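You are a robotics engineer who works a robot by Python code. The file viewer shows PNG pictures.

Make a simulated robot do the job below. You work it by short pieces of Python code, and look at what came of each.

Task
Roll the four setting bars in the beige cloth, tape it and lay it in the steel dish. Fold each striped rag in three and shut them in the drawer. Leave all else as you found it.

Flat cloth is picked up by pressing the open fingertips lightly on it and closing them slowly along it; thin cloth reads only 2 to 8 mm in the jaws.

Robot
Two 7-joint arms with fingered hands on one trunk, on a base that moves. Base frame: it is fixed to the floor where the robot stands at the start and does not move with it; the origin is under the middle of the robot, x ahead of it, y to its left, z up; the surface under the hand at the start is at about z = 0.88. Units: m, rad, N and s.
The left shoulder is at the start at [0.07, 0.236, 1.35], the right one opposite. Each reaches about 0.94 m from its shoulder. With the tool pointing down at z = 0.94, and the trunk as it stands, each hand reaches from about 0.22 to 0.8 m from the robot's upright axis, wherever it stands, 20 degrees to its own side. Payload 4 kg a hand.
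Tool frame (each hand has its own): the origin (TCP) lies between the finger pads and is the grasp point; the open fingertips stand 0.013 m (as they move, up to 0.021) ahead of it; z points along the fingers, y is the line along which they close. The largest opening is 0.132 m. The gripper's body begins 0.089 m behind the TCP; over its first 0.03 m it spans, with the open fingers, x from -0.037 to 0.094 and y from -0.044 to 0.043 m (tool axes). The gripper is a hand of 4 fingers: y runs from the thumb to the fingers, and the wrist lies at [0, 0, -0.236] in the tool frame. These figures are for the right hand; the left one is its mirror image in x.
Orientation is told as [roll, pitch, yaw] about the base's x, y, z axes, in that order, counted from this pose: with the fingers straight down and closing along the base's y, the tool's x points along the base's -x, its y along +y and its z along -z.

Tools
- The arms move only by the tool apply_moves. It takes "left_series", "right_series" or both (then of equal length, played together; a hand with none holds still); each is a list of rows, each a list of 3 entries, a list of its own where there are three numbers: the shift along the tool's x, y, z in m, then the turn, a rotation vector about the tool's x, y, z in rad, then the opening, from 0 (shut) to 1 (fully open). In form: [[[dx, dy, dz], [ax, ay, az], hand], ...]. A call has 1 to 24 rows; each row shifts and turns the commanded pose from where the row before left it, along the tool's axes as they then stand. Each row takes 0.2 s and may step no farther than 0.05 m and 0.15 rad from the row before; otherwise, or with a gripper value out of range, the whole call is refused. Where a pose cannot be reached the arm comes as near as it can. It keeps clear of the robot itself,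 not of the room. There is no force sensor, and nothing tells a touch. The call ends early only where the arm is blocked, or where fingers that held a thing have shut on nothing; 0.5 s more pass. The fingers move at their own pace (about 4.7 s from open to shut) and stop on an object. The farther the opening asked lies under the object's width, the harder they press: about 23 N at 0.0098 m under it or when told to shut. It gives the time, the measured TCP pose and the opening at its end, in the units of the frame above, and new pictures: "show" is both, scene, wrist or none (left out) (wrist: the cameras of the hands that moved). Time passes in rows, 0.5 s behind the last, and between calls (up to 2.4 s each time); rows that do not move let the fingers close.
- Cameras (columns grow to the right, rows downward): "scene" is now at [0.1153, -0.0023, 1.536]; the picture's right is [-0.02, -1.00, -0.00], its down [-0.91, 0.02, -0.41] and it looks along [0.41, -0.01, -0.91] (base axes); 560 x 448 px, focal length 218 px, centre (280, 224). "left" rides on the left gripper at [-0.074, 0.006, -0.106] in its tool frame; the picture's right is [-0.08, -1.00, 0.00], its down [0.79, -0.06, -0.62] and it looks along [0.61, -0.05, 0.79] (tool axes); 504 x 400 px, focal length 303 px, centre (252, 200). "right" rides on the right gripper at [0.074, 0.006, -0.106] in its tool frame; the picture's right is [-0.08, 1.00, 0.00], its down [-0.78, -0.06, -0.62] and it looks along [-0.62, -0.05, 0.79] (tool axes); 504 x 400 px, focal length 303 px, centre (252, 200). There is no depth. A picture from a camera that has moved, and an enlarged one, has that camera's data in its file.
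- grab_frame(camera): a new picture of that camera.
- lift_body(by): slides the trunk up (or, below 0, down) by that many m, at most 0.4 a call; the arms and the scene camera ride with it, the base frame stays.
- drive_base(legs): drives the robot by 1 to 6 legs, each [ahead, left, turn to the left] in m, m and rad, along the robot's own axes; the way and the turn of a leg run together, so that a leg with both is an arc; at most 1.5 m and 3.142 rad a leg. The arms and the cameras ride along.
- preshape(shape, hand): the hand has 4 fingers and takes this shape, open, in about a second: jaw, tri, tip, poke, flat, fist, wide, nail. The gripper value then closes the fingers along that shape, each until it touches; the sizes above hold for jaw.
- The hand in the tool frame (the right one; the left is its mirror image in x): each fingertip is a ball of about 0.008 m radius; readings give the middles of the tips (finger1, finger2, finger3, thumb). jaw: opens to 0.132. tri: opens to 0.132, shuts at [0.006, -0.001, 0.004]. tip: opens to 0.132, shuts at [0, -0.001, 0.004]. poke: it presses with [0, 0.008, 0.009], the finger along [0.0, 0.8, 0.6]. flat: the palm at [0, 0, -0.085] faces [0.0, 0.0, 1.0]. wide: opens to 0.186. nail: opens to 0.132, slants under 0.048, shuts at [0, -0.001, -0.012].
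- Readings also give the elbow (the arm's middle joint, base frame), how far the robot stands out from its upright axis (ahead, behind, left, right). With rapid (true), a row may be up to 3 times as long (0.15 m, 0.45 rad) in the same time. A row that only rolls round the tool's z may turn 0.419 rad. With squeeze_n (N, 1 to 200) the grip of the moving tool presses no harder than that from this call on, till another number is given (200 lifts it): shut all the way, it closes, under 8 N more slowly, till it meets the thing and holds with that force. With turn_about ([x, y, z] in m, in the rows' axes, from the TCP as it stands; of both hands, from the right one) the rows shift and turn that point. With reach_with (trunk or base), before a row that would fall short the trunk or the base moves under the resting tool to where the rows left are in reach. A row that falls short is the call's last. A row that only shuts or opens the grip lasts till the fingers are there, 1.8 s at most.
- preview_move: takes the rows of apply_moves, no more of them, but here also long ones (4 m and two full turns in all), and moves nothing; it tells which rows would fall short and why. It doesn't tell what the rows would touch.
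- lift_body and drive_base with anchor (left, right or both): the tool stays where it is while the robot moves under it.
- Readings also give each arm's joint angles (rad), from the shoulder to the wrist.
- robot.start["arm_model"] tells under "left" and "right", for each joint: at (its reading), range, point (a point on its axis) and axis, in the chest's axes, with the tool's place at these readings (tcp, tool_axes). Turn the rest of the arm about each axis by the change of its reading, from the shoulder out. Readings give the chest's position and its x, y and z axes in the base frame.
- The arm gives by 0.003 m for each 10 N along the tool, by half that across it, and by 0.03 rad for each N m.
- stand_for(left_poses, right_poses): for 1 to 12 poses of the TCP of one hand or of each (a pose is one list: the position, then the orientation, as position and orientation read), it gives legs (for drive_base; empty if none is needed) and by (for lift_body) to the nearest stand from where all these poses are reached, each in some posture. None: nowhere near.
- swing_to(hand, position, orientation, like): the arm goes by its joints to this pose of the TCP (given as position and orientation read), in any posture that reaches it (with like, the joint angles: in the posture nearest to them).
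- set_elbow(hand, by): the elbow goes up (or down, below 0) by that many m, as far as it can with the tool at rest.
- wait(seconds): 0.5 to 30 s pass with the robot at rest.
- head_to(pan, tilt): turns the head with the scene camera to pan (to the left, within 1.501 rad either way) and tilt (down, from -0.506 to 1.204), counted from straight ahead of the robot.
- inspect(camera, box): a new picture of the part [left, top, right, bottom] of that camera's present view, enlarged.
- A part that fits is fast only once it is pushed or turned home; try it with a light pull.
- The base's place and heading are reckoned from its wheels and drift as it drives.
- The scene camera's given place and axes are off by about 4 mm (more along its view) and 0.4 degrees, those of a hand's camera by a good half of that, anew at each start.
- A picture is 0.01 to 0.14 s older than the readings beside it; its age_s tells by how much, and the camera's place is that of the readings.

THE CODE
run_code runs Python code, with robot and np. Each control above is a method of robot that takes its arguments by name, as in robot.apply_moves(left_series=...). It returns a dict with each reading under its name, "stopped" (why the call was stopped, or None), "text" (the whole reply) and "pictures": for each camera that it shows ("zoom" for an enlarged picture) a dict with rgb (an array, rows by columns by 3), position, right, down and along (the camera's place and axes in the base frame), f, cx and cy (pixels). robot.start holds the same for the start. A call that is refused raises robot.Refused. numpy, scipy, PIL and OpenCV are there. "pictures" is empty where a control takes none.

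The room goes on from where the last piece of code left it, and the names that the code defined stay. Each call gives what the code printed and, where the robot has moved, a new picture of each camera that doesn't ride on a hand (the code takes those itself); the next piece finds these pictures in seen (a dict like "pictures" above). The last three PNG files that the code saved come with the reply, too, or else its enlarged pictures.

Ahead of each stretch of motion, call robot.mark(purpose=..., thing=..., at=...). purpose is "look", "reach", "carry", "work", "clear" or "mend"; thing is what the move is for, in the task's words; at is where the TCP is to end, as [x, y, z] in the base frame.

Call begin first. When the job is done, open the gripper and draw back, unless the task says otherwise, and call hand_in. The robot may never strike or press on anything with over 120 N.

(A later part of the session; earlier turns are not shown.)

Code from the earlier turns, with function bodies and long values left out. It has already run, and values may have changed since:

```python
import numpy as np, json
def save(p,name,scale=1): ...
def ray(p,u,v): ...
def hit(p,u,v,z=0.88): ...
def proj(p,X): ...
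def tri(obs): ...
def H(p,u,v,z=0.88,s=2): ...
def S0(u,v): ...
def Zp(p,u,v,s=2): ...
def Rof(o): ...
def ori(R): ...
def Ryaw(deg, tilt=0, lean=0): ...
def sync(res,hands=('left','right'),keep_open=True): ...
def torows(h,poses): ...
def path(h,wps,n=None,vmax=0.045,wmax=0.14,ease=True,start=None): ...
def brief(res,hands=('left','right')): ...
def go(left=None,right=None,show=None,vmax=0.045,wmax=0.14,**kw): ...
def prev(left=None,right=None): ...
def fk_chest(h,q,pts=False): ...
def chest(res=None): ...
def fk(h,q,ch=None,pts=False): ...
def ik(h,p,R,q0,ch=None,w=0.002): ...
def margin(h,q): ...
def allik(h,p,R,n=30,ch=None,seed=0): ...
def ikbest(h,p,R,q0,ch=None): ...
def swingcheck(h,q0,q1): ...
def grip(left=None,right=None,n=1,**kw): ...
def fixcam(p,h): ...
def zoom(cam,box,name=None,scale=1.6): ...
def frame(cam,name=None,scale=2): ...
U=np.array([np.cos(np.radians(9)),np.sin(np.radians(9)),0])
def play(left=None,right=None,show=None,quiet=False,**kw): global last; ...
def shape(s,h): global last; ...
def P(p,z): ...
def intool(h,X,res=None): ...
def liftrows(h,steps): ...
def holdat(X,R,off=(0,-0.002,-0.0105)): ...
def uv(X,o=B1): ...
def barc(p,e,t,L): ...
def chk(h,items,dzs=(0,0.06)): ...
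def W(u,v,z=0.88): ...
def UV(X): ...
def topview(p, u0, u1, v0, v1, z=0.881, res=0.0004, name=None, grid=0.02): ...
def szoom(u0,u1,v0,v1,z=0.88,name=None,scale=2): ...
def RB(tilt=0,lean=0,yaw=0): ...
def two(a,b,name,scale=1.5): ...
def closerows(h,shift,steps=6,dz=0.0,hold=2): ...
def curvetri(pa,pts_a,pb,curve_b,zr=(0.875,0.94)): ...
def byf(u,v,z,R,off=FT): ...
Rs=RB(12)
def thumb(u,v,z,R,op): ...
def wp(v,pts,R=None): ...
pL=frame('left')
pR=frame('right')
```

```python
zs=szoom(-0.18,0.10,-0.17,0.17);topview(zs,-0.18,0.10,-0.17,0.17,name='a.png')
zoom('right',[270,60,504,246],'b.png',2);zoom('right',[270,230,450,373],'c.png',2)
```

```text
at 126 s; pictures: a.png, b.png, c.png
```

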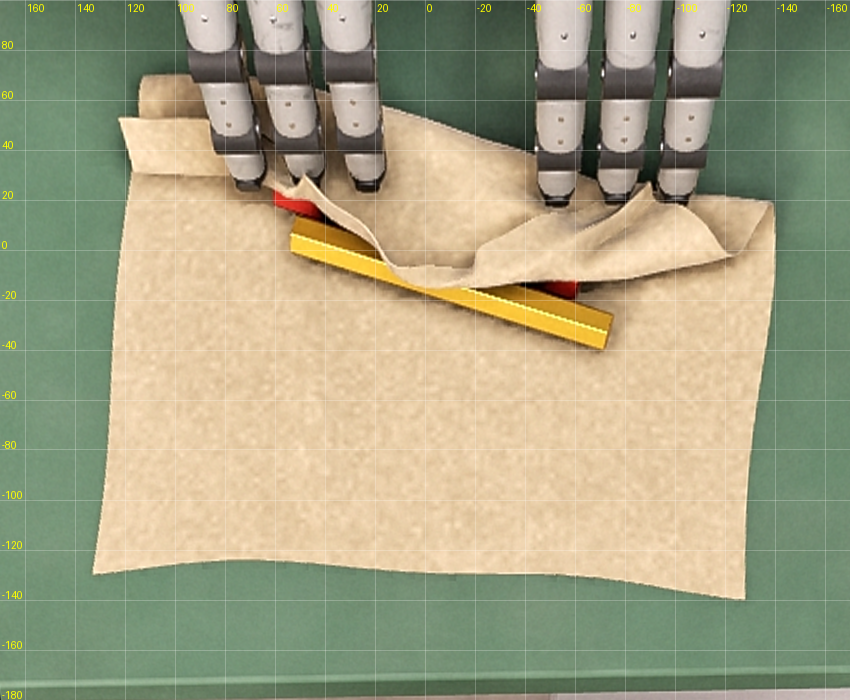

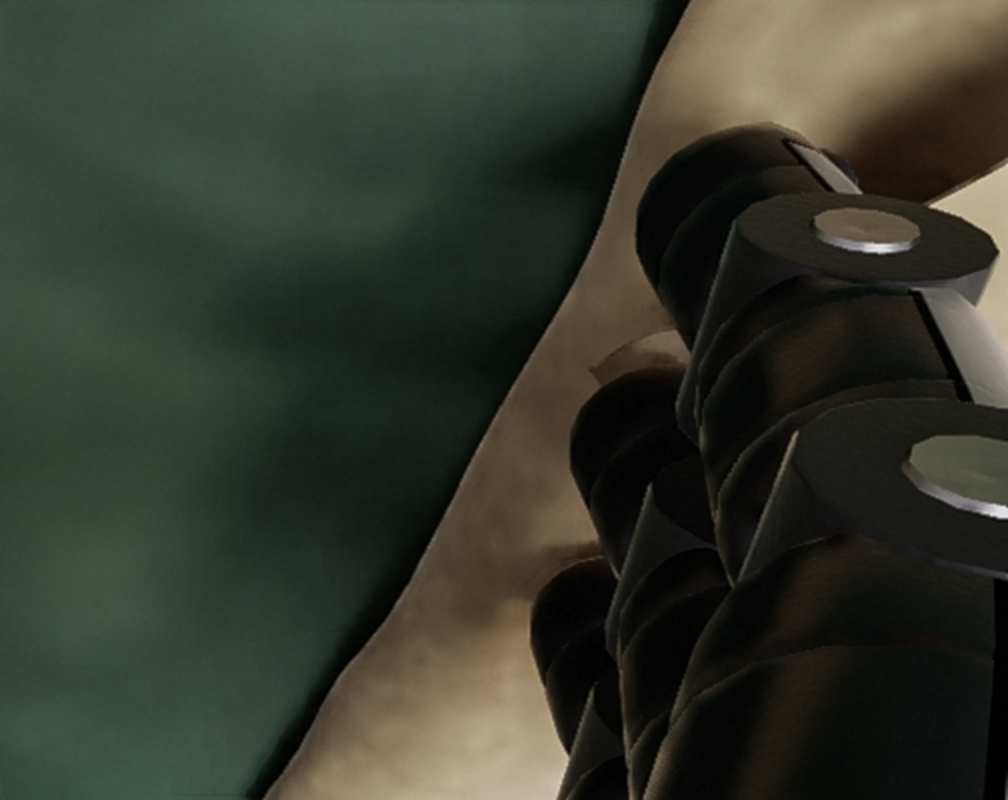

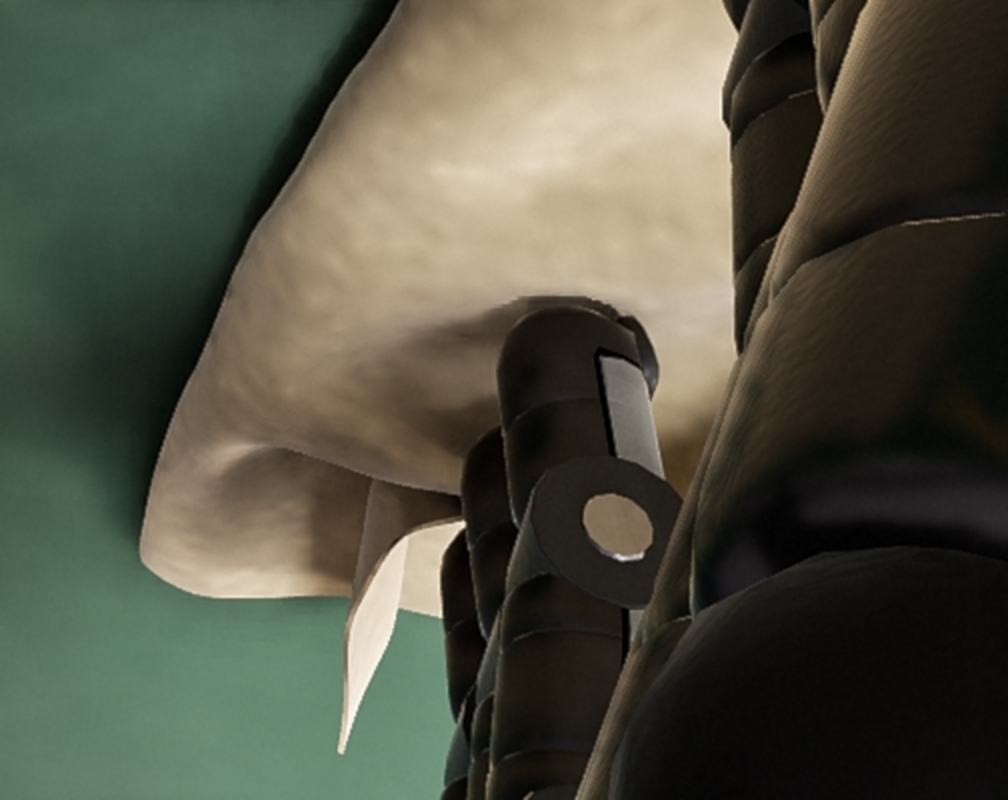

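```python
robot.mark(purpose="work",thing="beige cloth, rolled round the bars",at=byf(-0.018,0.05,0.90,Rs).tolist())
res=go(left=[(byf(0.022,0.054,0.8995,Rs),Rs,None,1),(byf(-0.018,0.047,0.8995,Rs),Rs,None,5)])
pL=frame('left');pR=frame('right');two(pL,pR,'b.png')
zs=szoom(-0.18,0.10,-0.17,0.17);topview(zs,-0.18,0.10,-0.17,0.17,name='a.png')
```

```text
left pos [0.3509 0.1799 0.9198] err mm [-0.4  0.1  0. ] ori [-12.1  -0.1  98.9] open 0.1318 
   tips [[-0.0235, 0.0736, 0.005], [0.0002, 0.0733, 0.0054], [0.0233, 0.0741, 0.0048], [-0.0003, -0.0759, 0.0038]] 
   q [1.747, 0.368, -1.993, 1.918, -1.169, -0.18, -0.058] elb [0.2051, 0.417, 1.3368]
t 127.5 chest [-0.1317, 0.0236, 1.2904] base [-0.1388, 0.0214, 0.162]
at 128 s; pictures: scene, b.png, a.png
```

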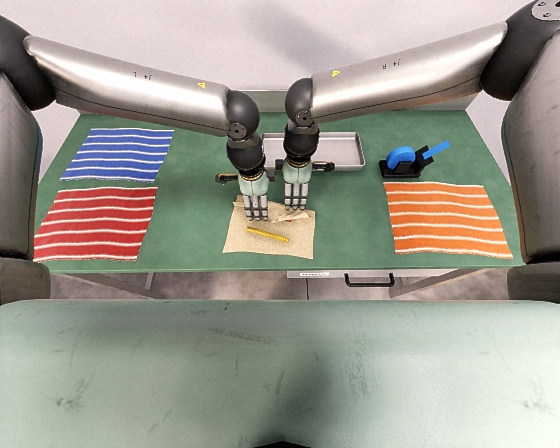

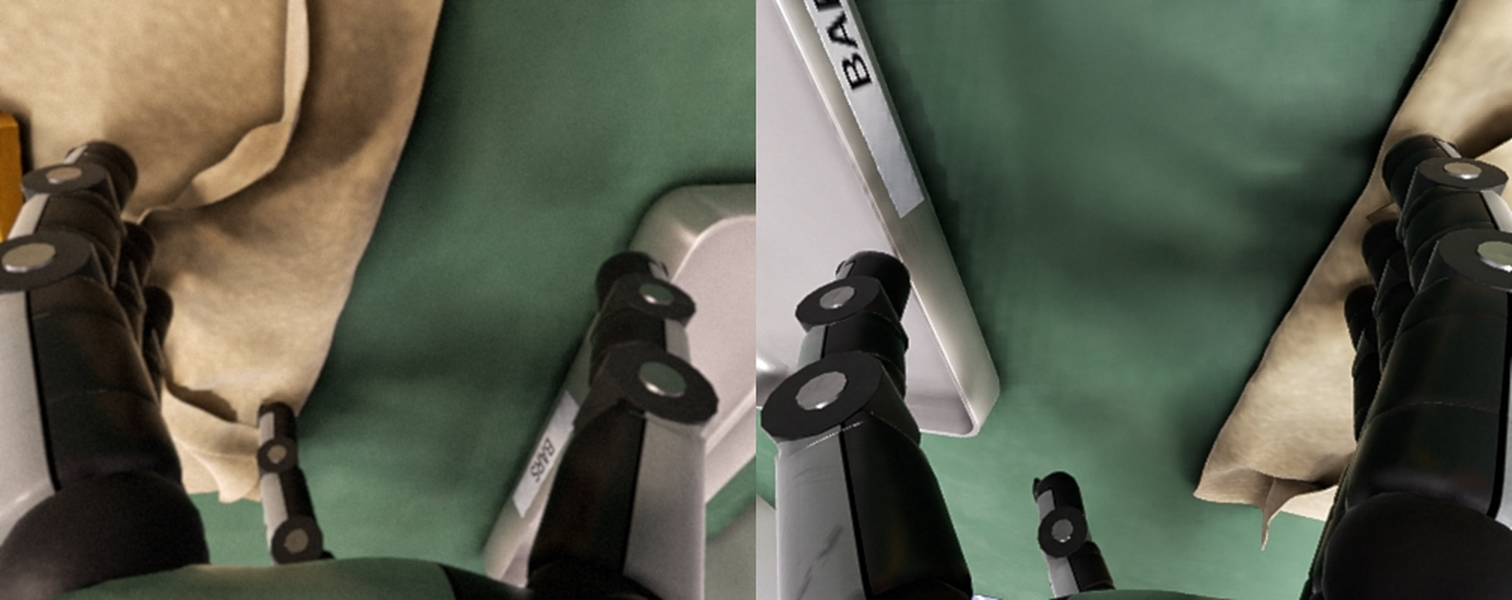

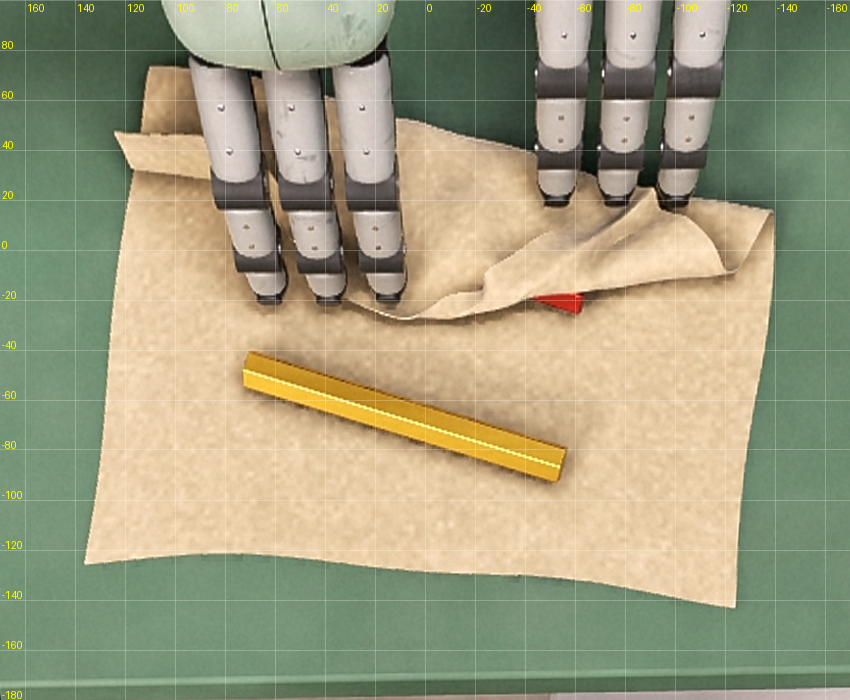

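```python
Rc=RB(12,yaw=-3.7)
robot.mark(purpose="mend",thing="yellow setting bar back to the row",at=byf(-0.0135,0.0,0.8905,Rc).tolist())
res=go(left=[(byf(-0.022,0.046,0.922,Rs),Rs,None,1.5),(byf(-0.085,0.022,0.925,Rc),Rc,None,2.5),(byf(-0.100,0.016,0.8905,Rc),Rc,None,2.5)],
       right=[(byf(0.026,-0.074,0.93,Rs),Rs,None,1.5),(W(0.07,-0.15,0.975),RB(4),0.06,2.5),(W(0.05,-0.165,0.975),RB(0),0.06,2.5)])
pL=frame('left');pR=frame('right');two(pL,pR,'b.png')
zs=szoom(-0.18,0.10,-0.17,0.17);topview(zs,-0.18,0.10,-0.17,0.17,name='a.png')
```

```text
left pos [0.2758 0.1315 0.9108] err mm [ 0.  -0.2  0. ] ori [-12.1  -0.3  95.1] open 0.1318 
   tips [[-0.0235, 0.0736, 0.005], [0.0002, 0.0733, 0.0054], [0.0233, 0.0741, 0.0048], [-0.0003, -0.0759, 0.0038]] 
   q [1.731, 0.26, -1.979, 2.114, -1.218, -0.264, 0.175] elb [0.2209, 0.3819, 1.331]
right pos [ 0.3807 -0.0303  0.9748] err mm [-0.5 -0.2 -0.2] ori [-0.1  0.  99. ] open 0.06 
   tips [[0.023, 0.0381, 0.0049], [-0.0001, 0.0383, 0.0056], [-0.0234, 0.0369, 0.0051], [0.0002, -0.0394, 0.004]] 
   q [1.883, 0.51, -1.99, 1.874, -1.239, 0.178, -0.227] elb [0.2959, -0.291, 1.3741]
t 130.3 chest [-0.1316, 0.0229, 1.2886] base [-0.1388, 0.0214, 0.162]
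at 130 s; pictures: scene, b.png, a.png
```

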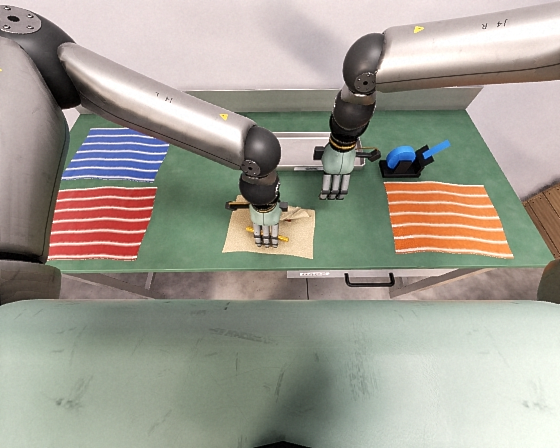

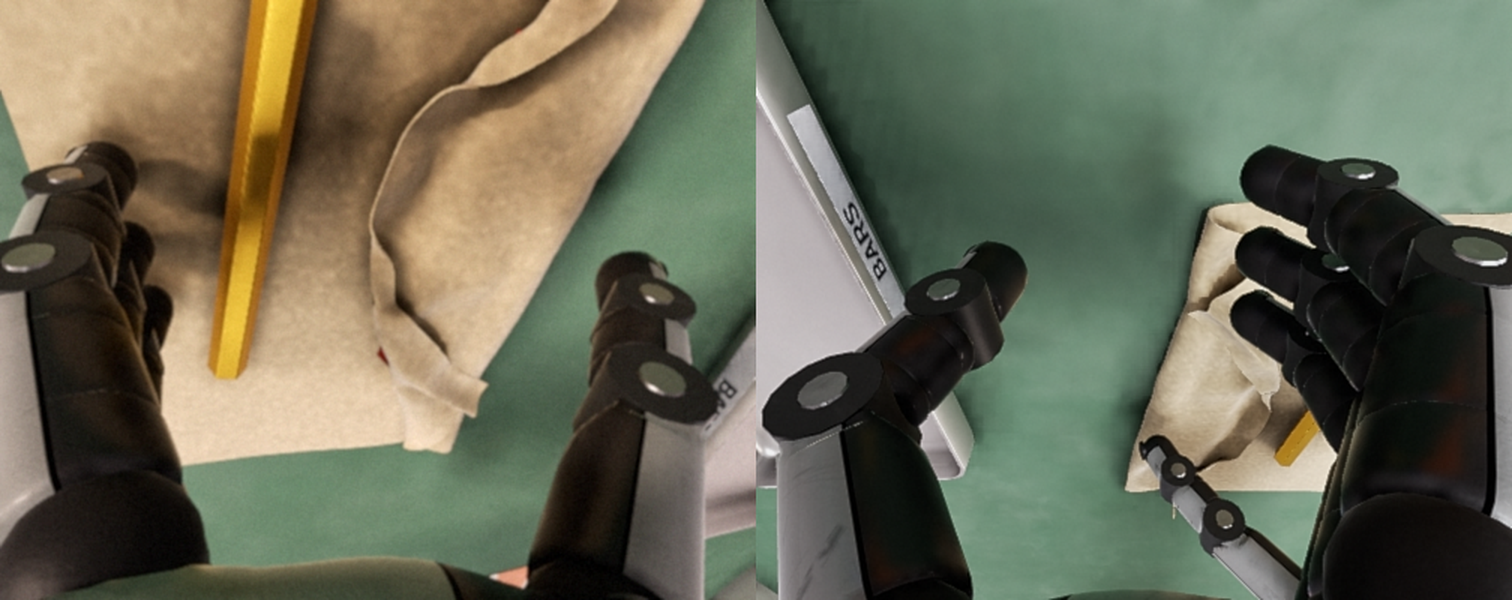

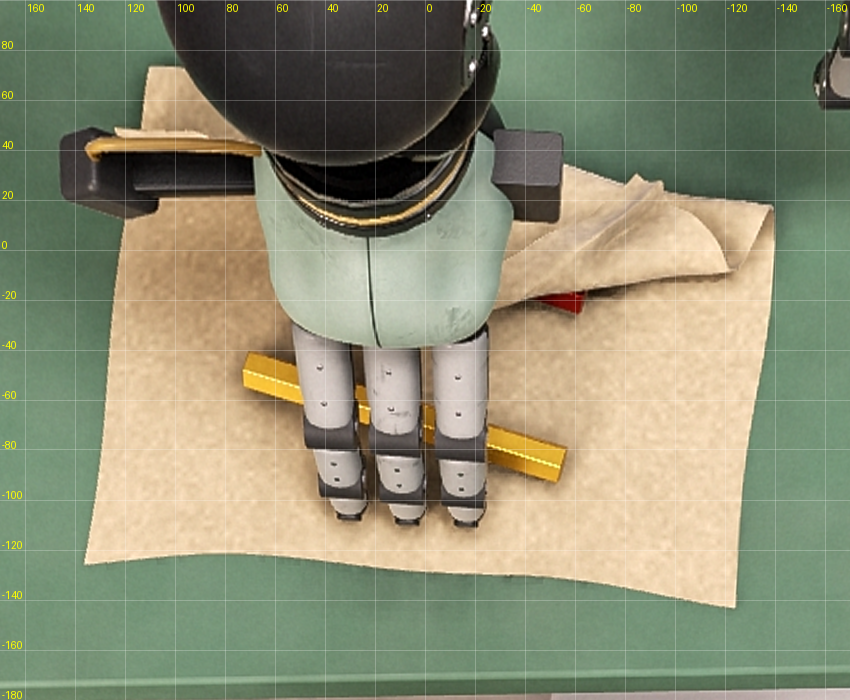

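```python
res=go(left=[(byf(-0.075,0.010,0.8905,Rc),Rc,None,2),(byf(-0.015,-0.003,0.8905,Rc),Rc,None,8)])
pL=frame('left');pR=frame('right');two(pL,pR,'b.png')
zs=szoom(-0.18,0.12,-0.17,0.17);topview(zs,-0.18,0.12,-0.17,0.17,name='a.png')
```

```text
left pos [0.3625 0.1257 0.9105] err mm [-0.2 -0.6 -0.3] ori [-12.   -0.3  95.1] open 0.1318 
   tips [[-0.0235, 0.0736, 0.005], [0.0005, 0.0752, 0.0045], [0.0233, 0.0741, 0.0048], [-0.0003, -0.0759, 0.0038]] 
   q [1.714, 0.223, -1.969, 1.806, -1.171, -0.159, -0.08] elb [0.2249, 0.3699, 1.3259]
t 133.5 chest [-0.1314, 0.0226, 1.2886] base [-0.1388, 0.0214, 0.162]
at 135 s; pictures: scene, b.png, a.png
```

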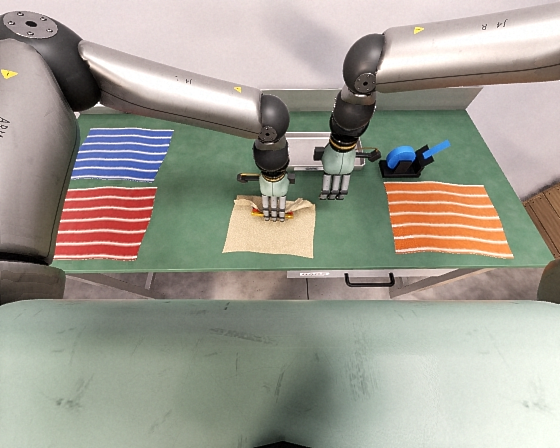

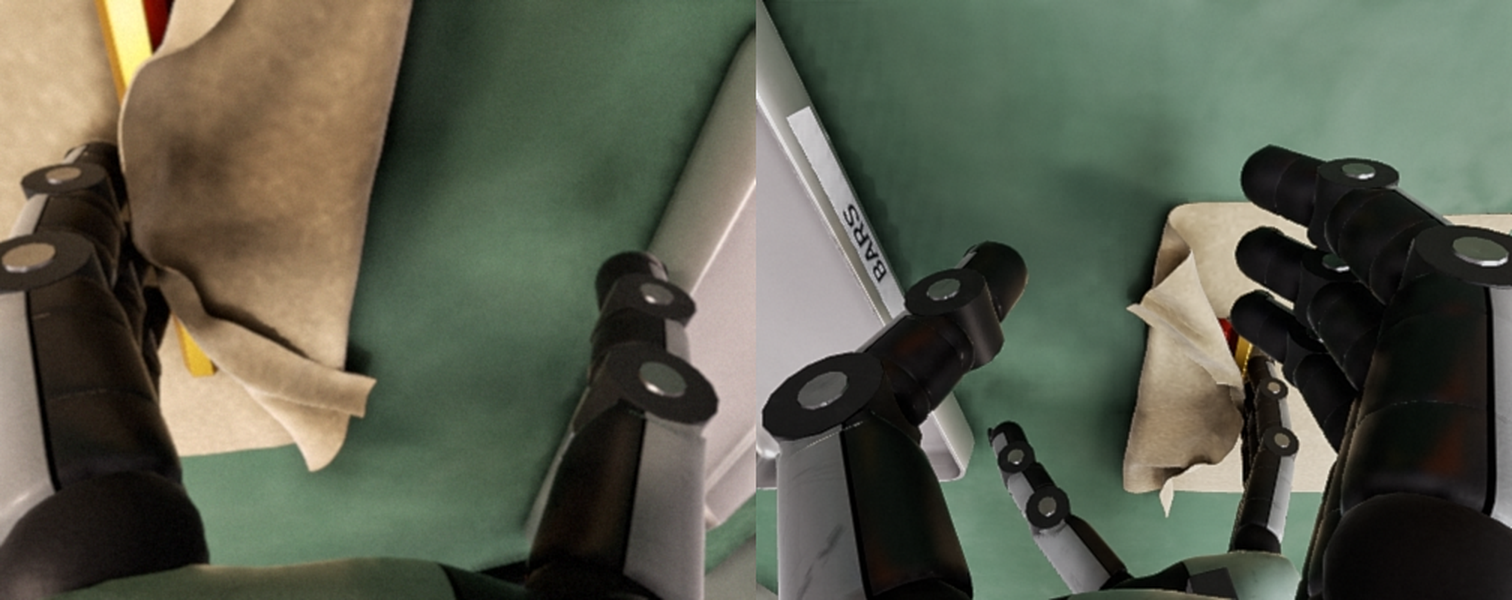

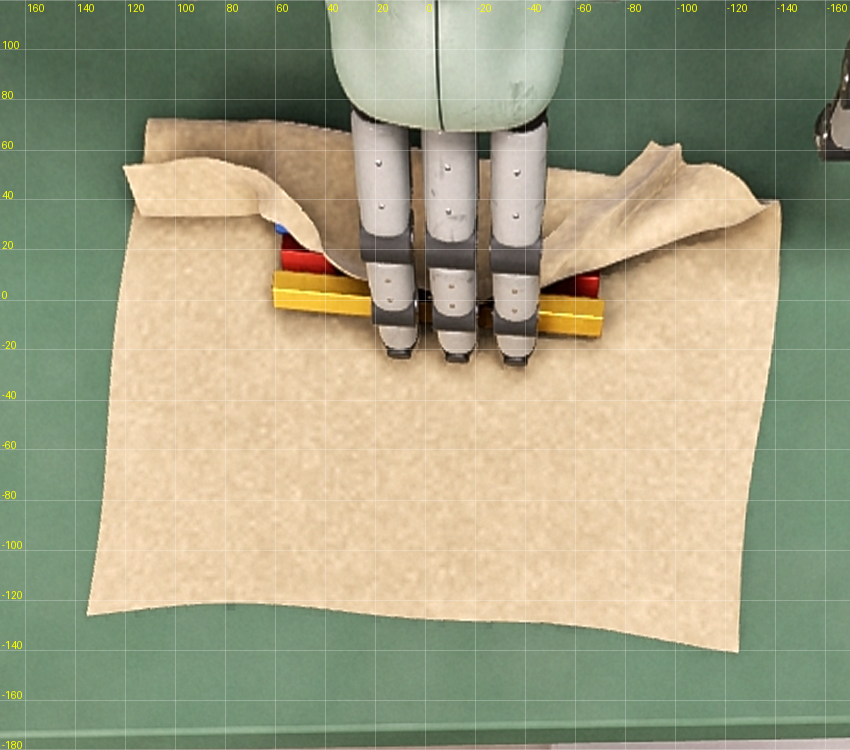

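```python
za=zoom('right',[235,125,375,236],'a.png',2);zb_=zoom('left',[100,190,280,333],'b.png',2)
zs1=szoom(-0.01,0.09,-0.15,-0.03,name='c.png')
```

```text
at 136 s; pictures: a.png, b.png, c.png
```

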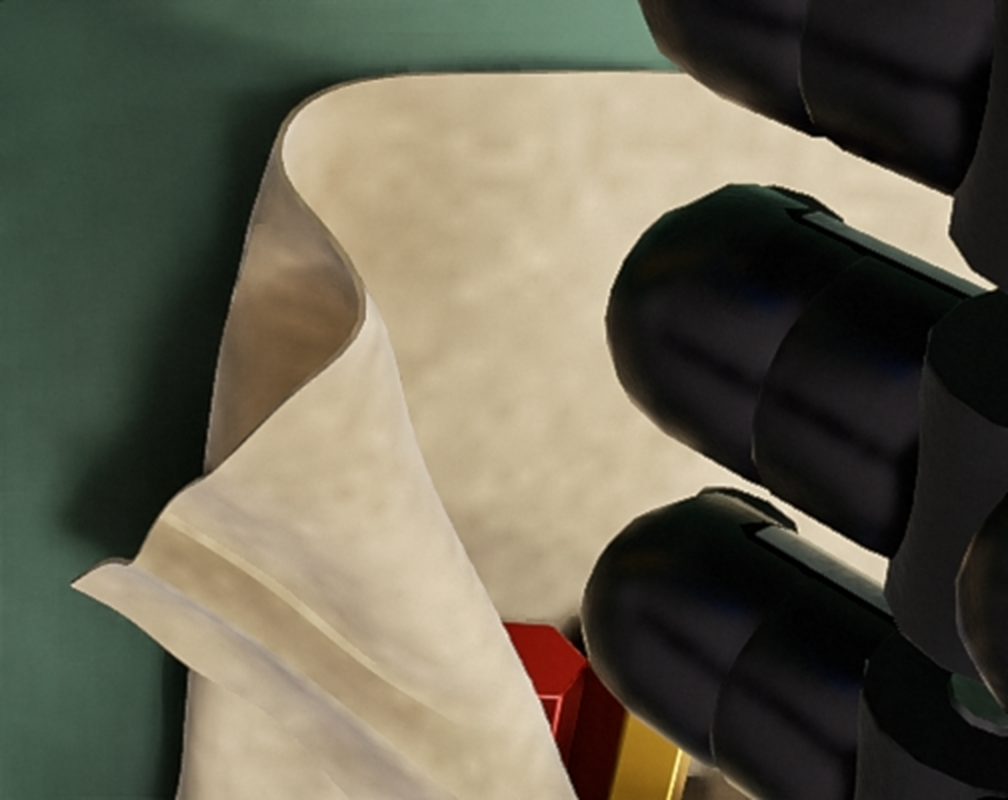

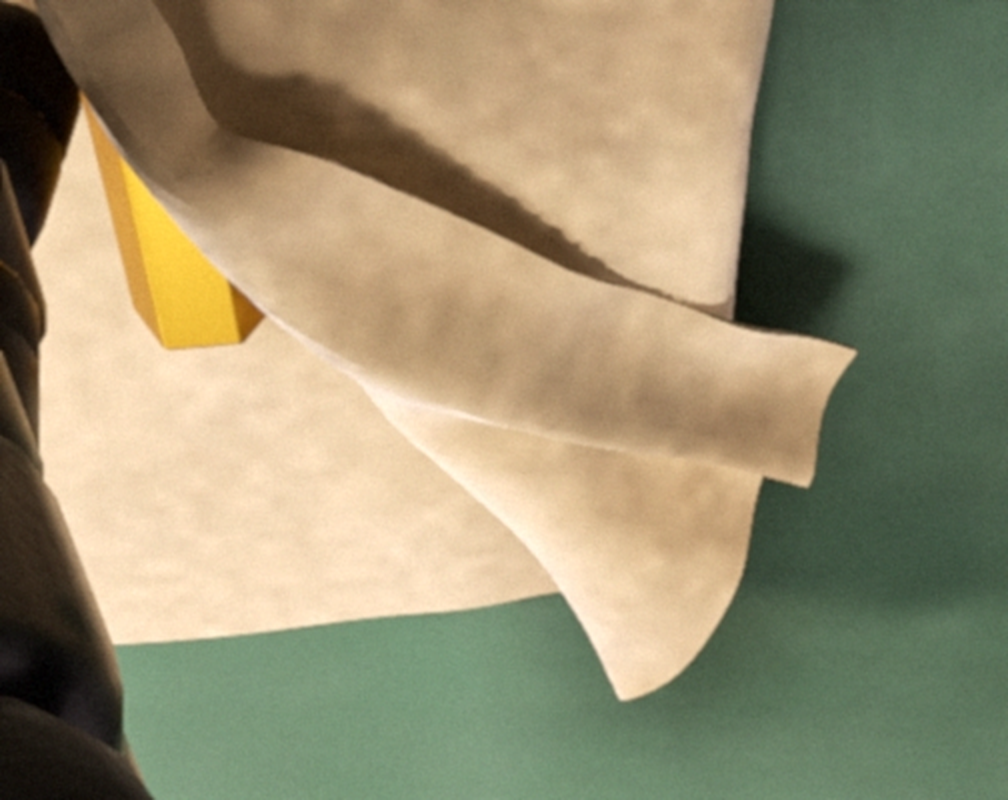

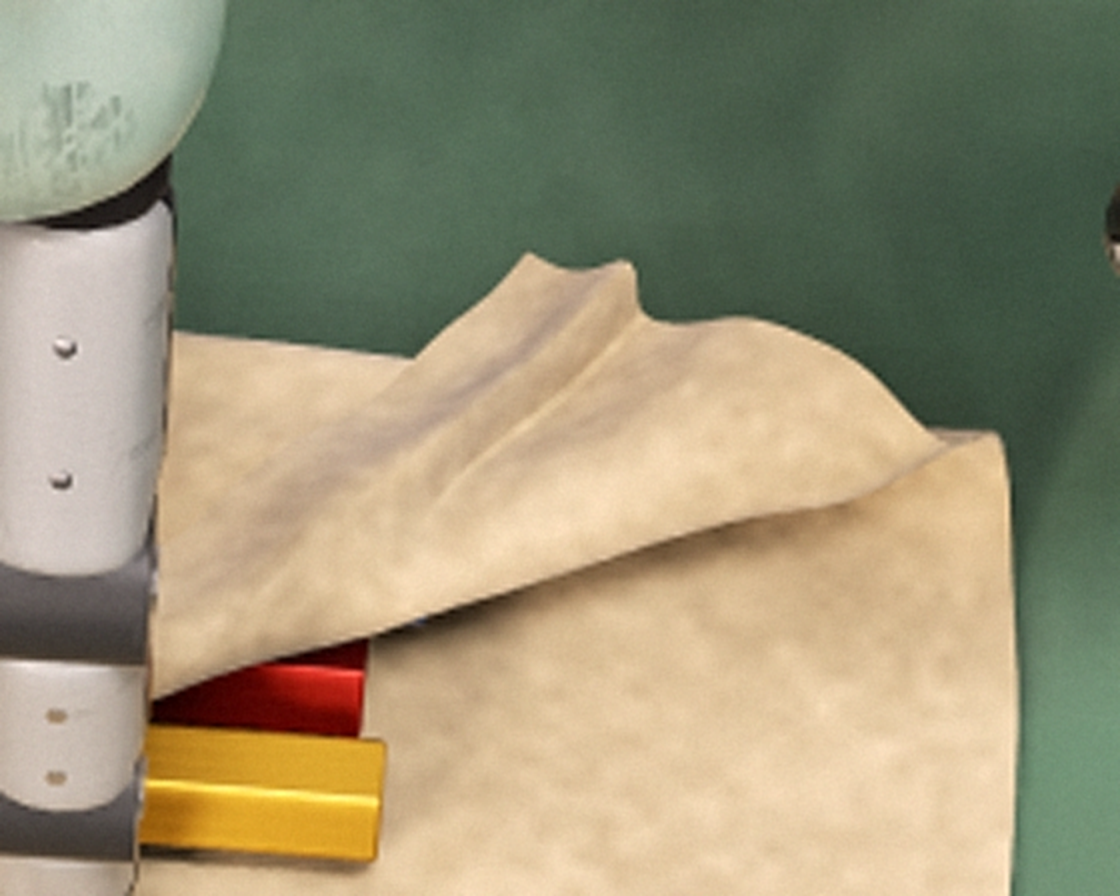

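```python
zc=zoom('right',[235,270,345,357],'a.png',2)
zs2=szoom(-0.01,0.09,0.03,0.15,name='b.png')
```

```text
at 136 s; pictures: a.png, b.png
```

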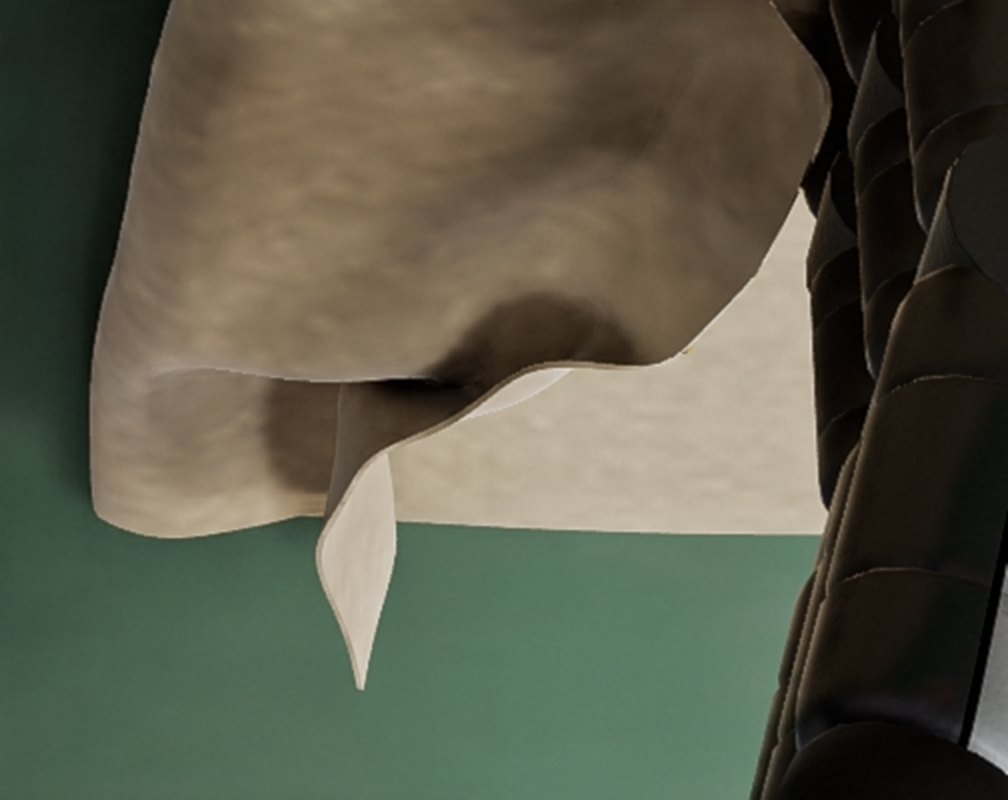

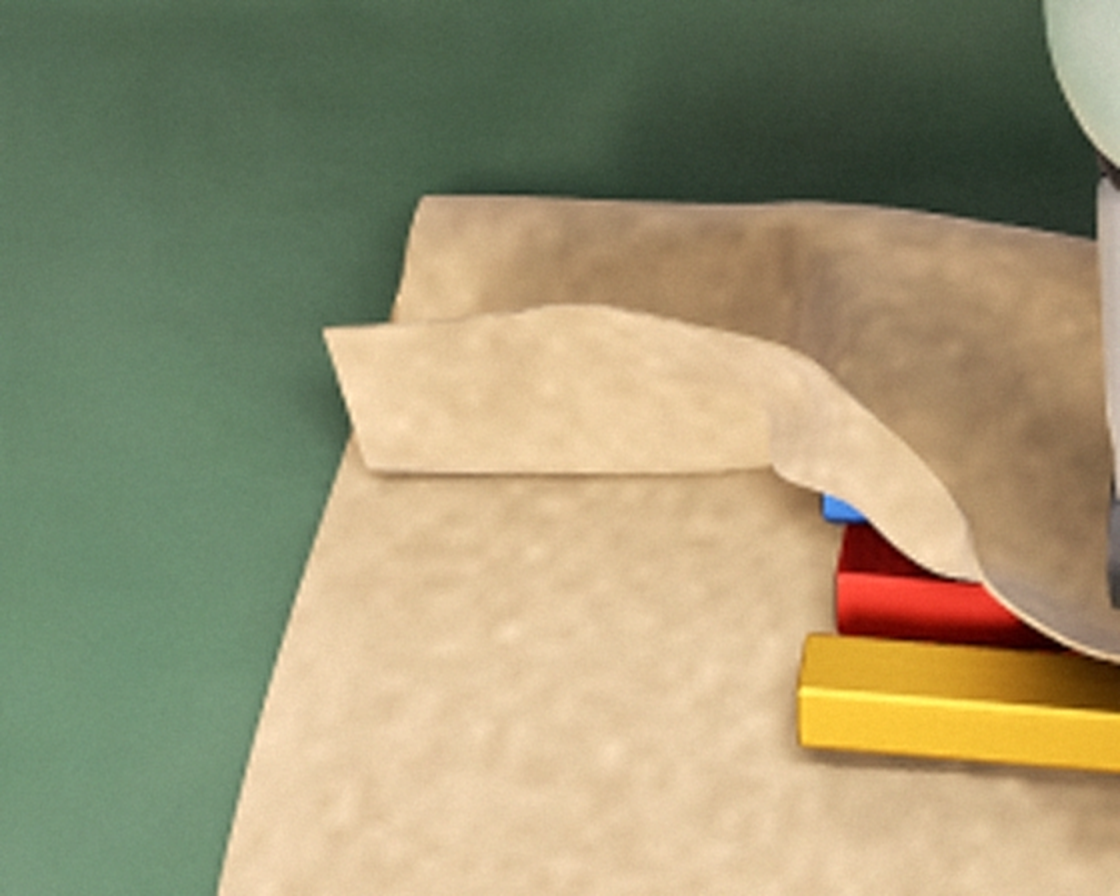

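```python
def T2(*obs):
    X,e=tri(list(obs));return UV(X),e
print('R corner',T2(Zp(za,71,585),Zp(zs1,529,253)),T2(Zp(za,71,585),Zp(zb_,857,351)))
print('R bump',T2(Zp(za,110,560),Zp(zs1,627,262)),T2(Zp(za,110,560),Zp(zb_,809,487)))
print('R fold',T2(Zp(za,366,292),Zp(zs1,940,443)),T2(Zp(za,366,292),Zp(zb_,623,701)))
curvetri(za,[(160,515),(205,475),(270,410),(330,360)],zs1,[(640,315),(700,322),(750,318),(820,338),(880,385),(940,443)])
curvetri(za,[(130,620),(190,670),(250,710),(330,780)],zs1,[(529,253),(480,305),(415,360),(300,440),(160,540)])
print('L corner',T2(Zp(zc,361,689),Zp(zs2,324,328)))
curvetri(zc,[(340,620),(319,555),(345,490),(385,452),(465,412),(550,366),(660,362)],zs2,[(324,328),(400,322),(500,313),(570,304),(650,316),(760,340),(820,365),(900,440),(960,510),(982,580)])
```

```text
R corner (array([ 0.0597, -0.0877,  0.8911]), array([0.002, 0.002])) (array([ 0.0623, -0.0812,  0.8853]), array([0.0005, 0.0005]))
R bump (array([ 0.0541, -0.0975,  0.8987]), array([0.0026, 0.0026])) (array([ 0.0557, -0.0925,  0.8951]), array([0.0006, 0.0006]))
R fold (array([ 0.0277, -0.1301,  0.9021]), array([0.0018, 0.0018])) (array([ 0.0296, -0.126 ,  0.8978]), array([0.001, 0.001]))
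(160, 515) [ 0.0505 -0.0984  0.8955] 17.1
(205, 475) [ 0.0454 -0.1041  0.8965] 0.4
(270, 410) [ 0.0386 -0.117   0.904 ] 0.3
(330, 360) [ 0.0327 -0.1231  0.905 ] 0.9
(130, 620) [ 0.0546 -0.0871  0.899 ] 9.2
(190, 670) [ 0.0483 -0.0864  0.907 ] 5.7
(250, 710) [ 0.0423 -0.0857  0.913 ] 0.5
(330, 780) [ 0.0347 -0.0834  0.9215] 0.2
L corner (array([0.0427, 0.1165, 0.9024]), array([0.0025, 0.0025]))
(340, 620) [0.0469 0.1185 0.894 ] 6.6
(319, 555) [0.0491 0.1101 0.8895] 0.2
(345, 490) [0.0451 0.0804 0.8975] 0.5
(385, 452) [0.04   0.0671 0.9005] 0.7
(465, 412) [0.0307 0.0542 0.9035] 0.3
(550, 366) [0.0211 0.0456 0.9035] 0.3
(660, 362) [0.0095 0.0393 0.9075] 0.4
at 136 s; pictures: none, as the robot has not moved
```

```python
robot.mark(purpose="reach",thing="both corners of the beige cloth's flap",at=W(0.043,0.106,0.896).tolist())
R1=RB(-1,yaw=-2);R2=RB(-8,yaw=-4)
res=go(left=[(byf(-0.024,-0.003,0.90,Rc),Rc,0.028,1.5),(W(0.045,0.02,0.955),RB(8,yaw=-3),0.028,3),(W(0.043,0.10,0.945),R1,0.028,11),(W(0.043,0.106,0.897),R1,0.028,4)],
       right=[(thumb(0.082,-0.105,0.935,R2,0.05),R2,0.05,13),(thumb(0.080,-0.092,0.8895,R2,0.05),R2,0.05,5)])
pL=frame('left');pR=frame('right');two(pL,pR,'b.png')
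zoom('left',[150,70,370,245],'a.png',2);zoom('right',[110,70,350,260],'c.png',2)
```

```text
left pos [0.3317 0.2365 0.8971] err mm [-0.2  0.1  0.1] ori [ 0.8 -0.2 96.6] open 0.0282 
   tips [[-0.0227, 0.0215, 0.0054], [-0.0001, 0.0215, 0.0053], [0.0231, 0.0222, 0.0055], [0.0001, -0.0232, 0.0032]] 
   q [1.719, 0.48, -2.03, 1.803, -1.169, 0.049, -0.318] elb [0.188, 0.4519, 1.324]
right pos [0.3652 0.0429 0.8989] err mm [-0.2 -0.8  0.6] ori [ 7.9  0.  94.9] open 0.0502 
   tips [[0.0222, 0.033, 0.0055], [-0.0003, 0.0328, 0.0053], [-0.0235, 0.0329, 0.0055], [0.0, -0.0345, 0.0034]] 
   q [1.686, 0.267, -1.995, 1.585, -1.201, 0.237, -0.183] elb [0.3191, -0.206, 1.317]
t 141.6 chest [-0.1317, 0.0236, 1.2897] base [-0.1388, 0.0214, 0.162]
at 142 s; pictures: scene, b.png, a.png, c.png
```

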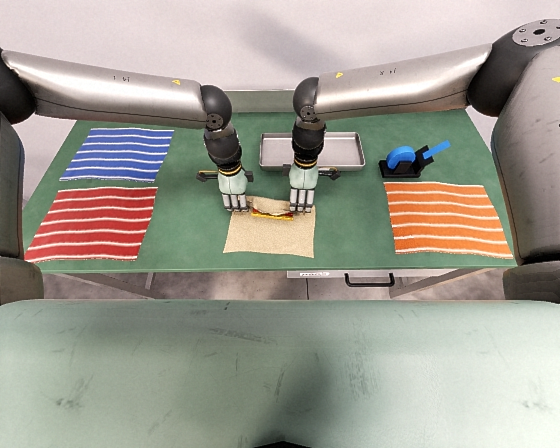

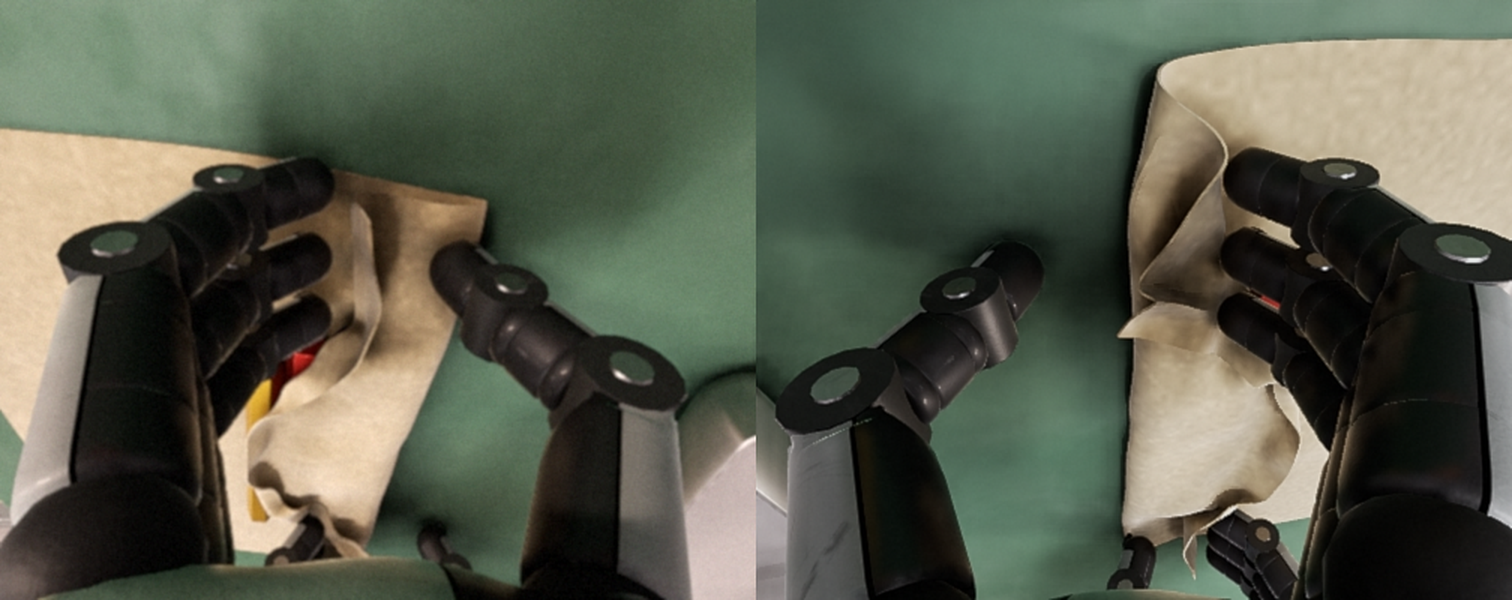

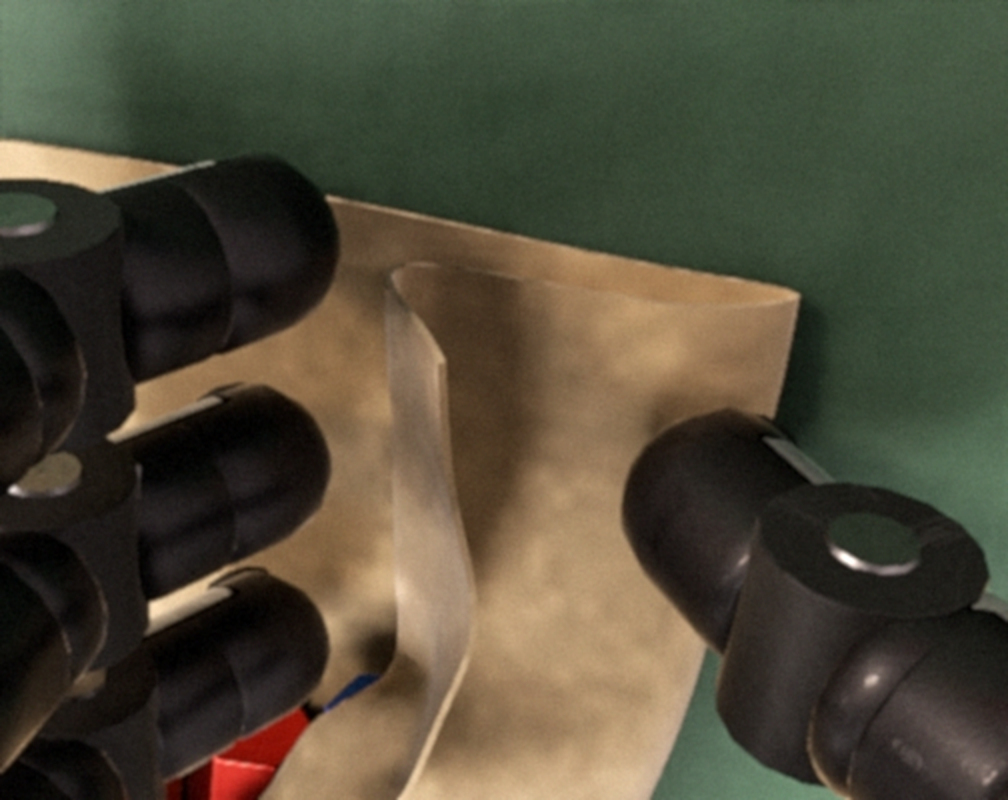

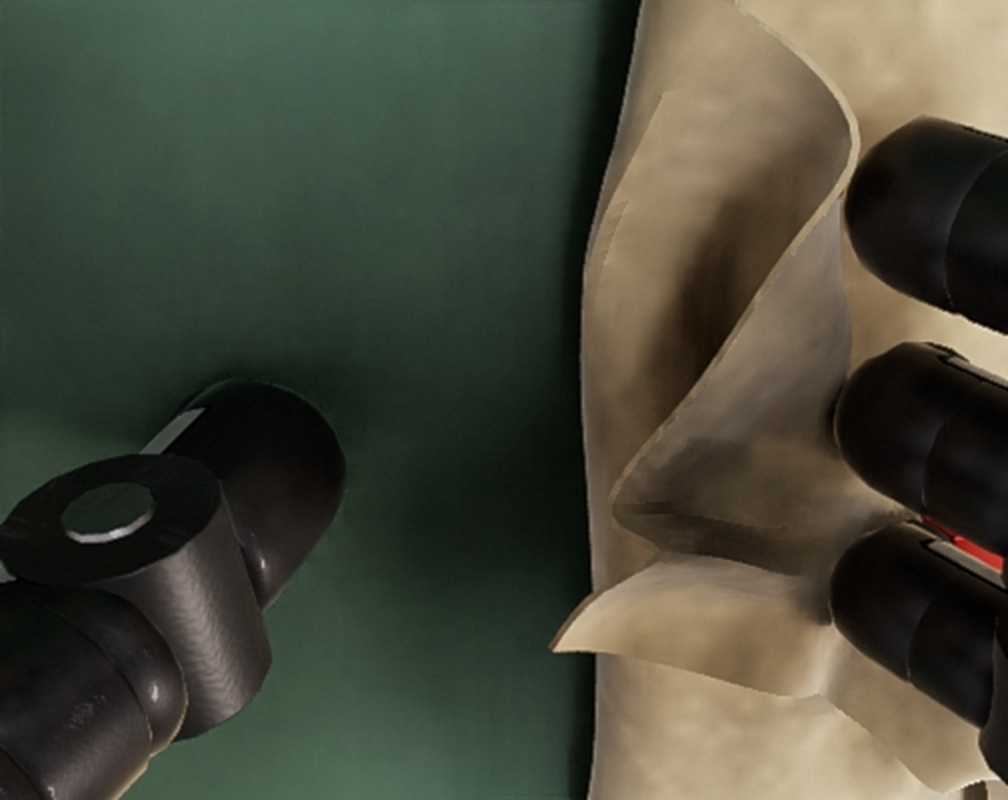

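```python
R3=RB(-5,yaw=-4);R4=RB(0,yaw=-4)
keys=[(0.080,-0.092,0.8895,-8,0.050),(0.060,-0.094,0.892,-8,0.030),(0.049,-0.096,0.901,-5,0.019),(0.039,-0.097,0.907,-1,0.008),(0.036,-0.097,0.908,0,0.0)]
K=np.array(keys);tt=[0,4,6.5,9,11]
rows=[]
for i in range(1,12):
    k=[np.interp(i,tt,K[:,j]) for j in range(5)];R=RB(k[3],yaw=-4)
    rows.append((thumb(k[0],k[1],k[2],R,k[4]),R,k[4]/0.132))
rows+= [rows[-1]]*2
res=play(closerows('left',-U*0.003,steps=7,dz=-0.001),rows,squeeze_n=12)
pL=frame('left');pR=frame('right');two(pL,pR,'b.png')
zoom('left',[170,90,330,217],'a.png',2);zoom('right',[170,90,330,217],'c.png',2)
```

```text
left pos [0.329  0.2359 0.8961] err mm [ 0.1 -0.1  0.1] ori [ 0.8 -0.2 96.6] open 0.0 
   tips [[-0.0225, -0.0062, 0.002], [0.0, 0.0086, 0.0079], [0.0222, -0.0046, 0.0018], [0.0, -0.0076, 0.0034]] 
   q [1.717, 0.482, -2.028, 1.813, -1.169, 0.044, -0.311] elb [0.1872, 0.4521, 1.3231]
right pos [0.3468 0.0339 0.9103] err mm [ 0.  -0.1 -1.7] ori [-0.1 -0.2 94.9] open 0.002 
   tips [[0.0232, 0.0032, 0.0033], [-0.0003, 0.0107, 0.0052], [-0.0228, 0.0048, 0.0029], [0.0003, -0.0058, 0.0008]] 
   q [1.735, 0.333, -1.993, 1.824, -1.173, 0.056, -0.023] elb [0.3159, -0.2289, 1.3331]
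t 144.7 chest [-0.1313, 0.0237, 1.2896] base [-0.1388, 0.0214, 0.162]
at 147 s; pictures: scene, b.png, a.png, c.png
```

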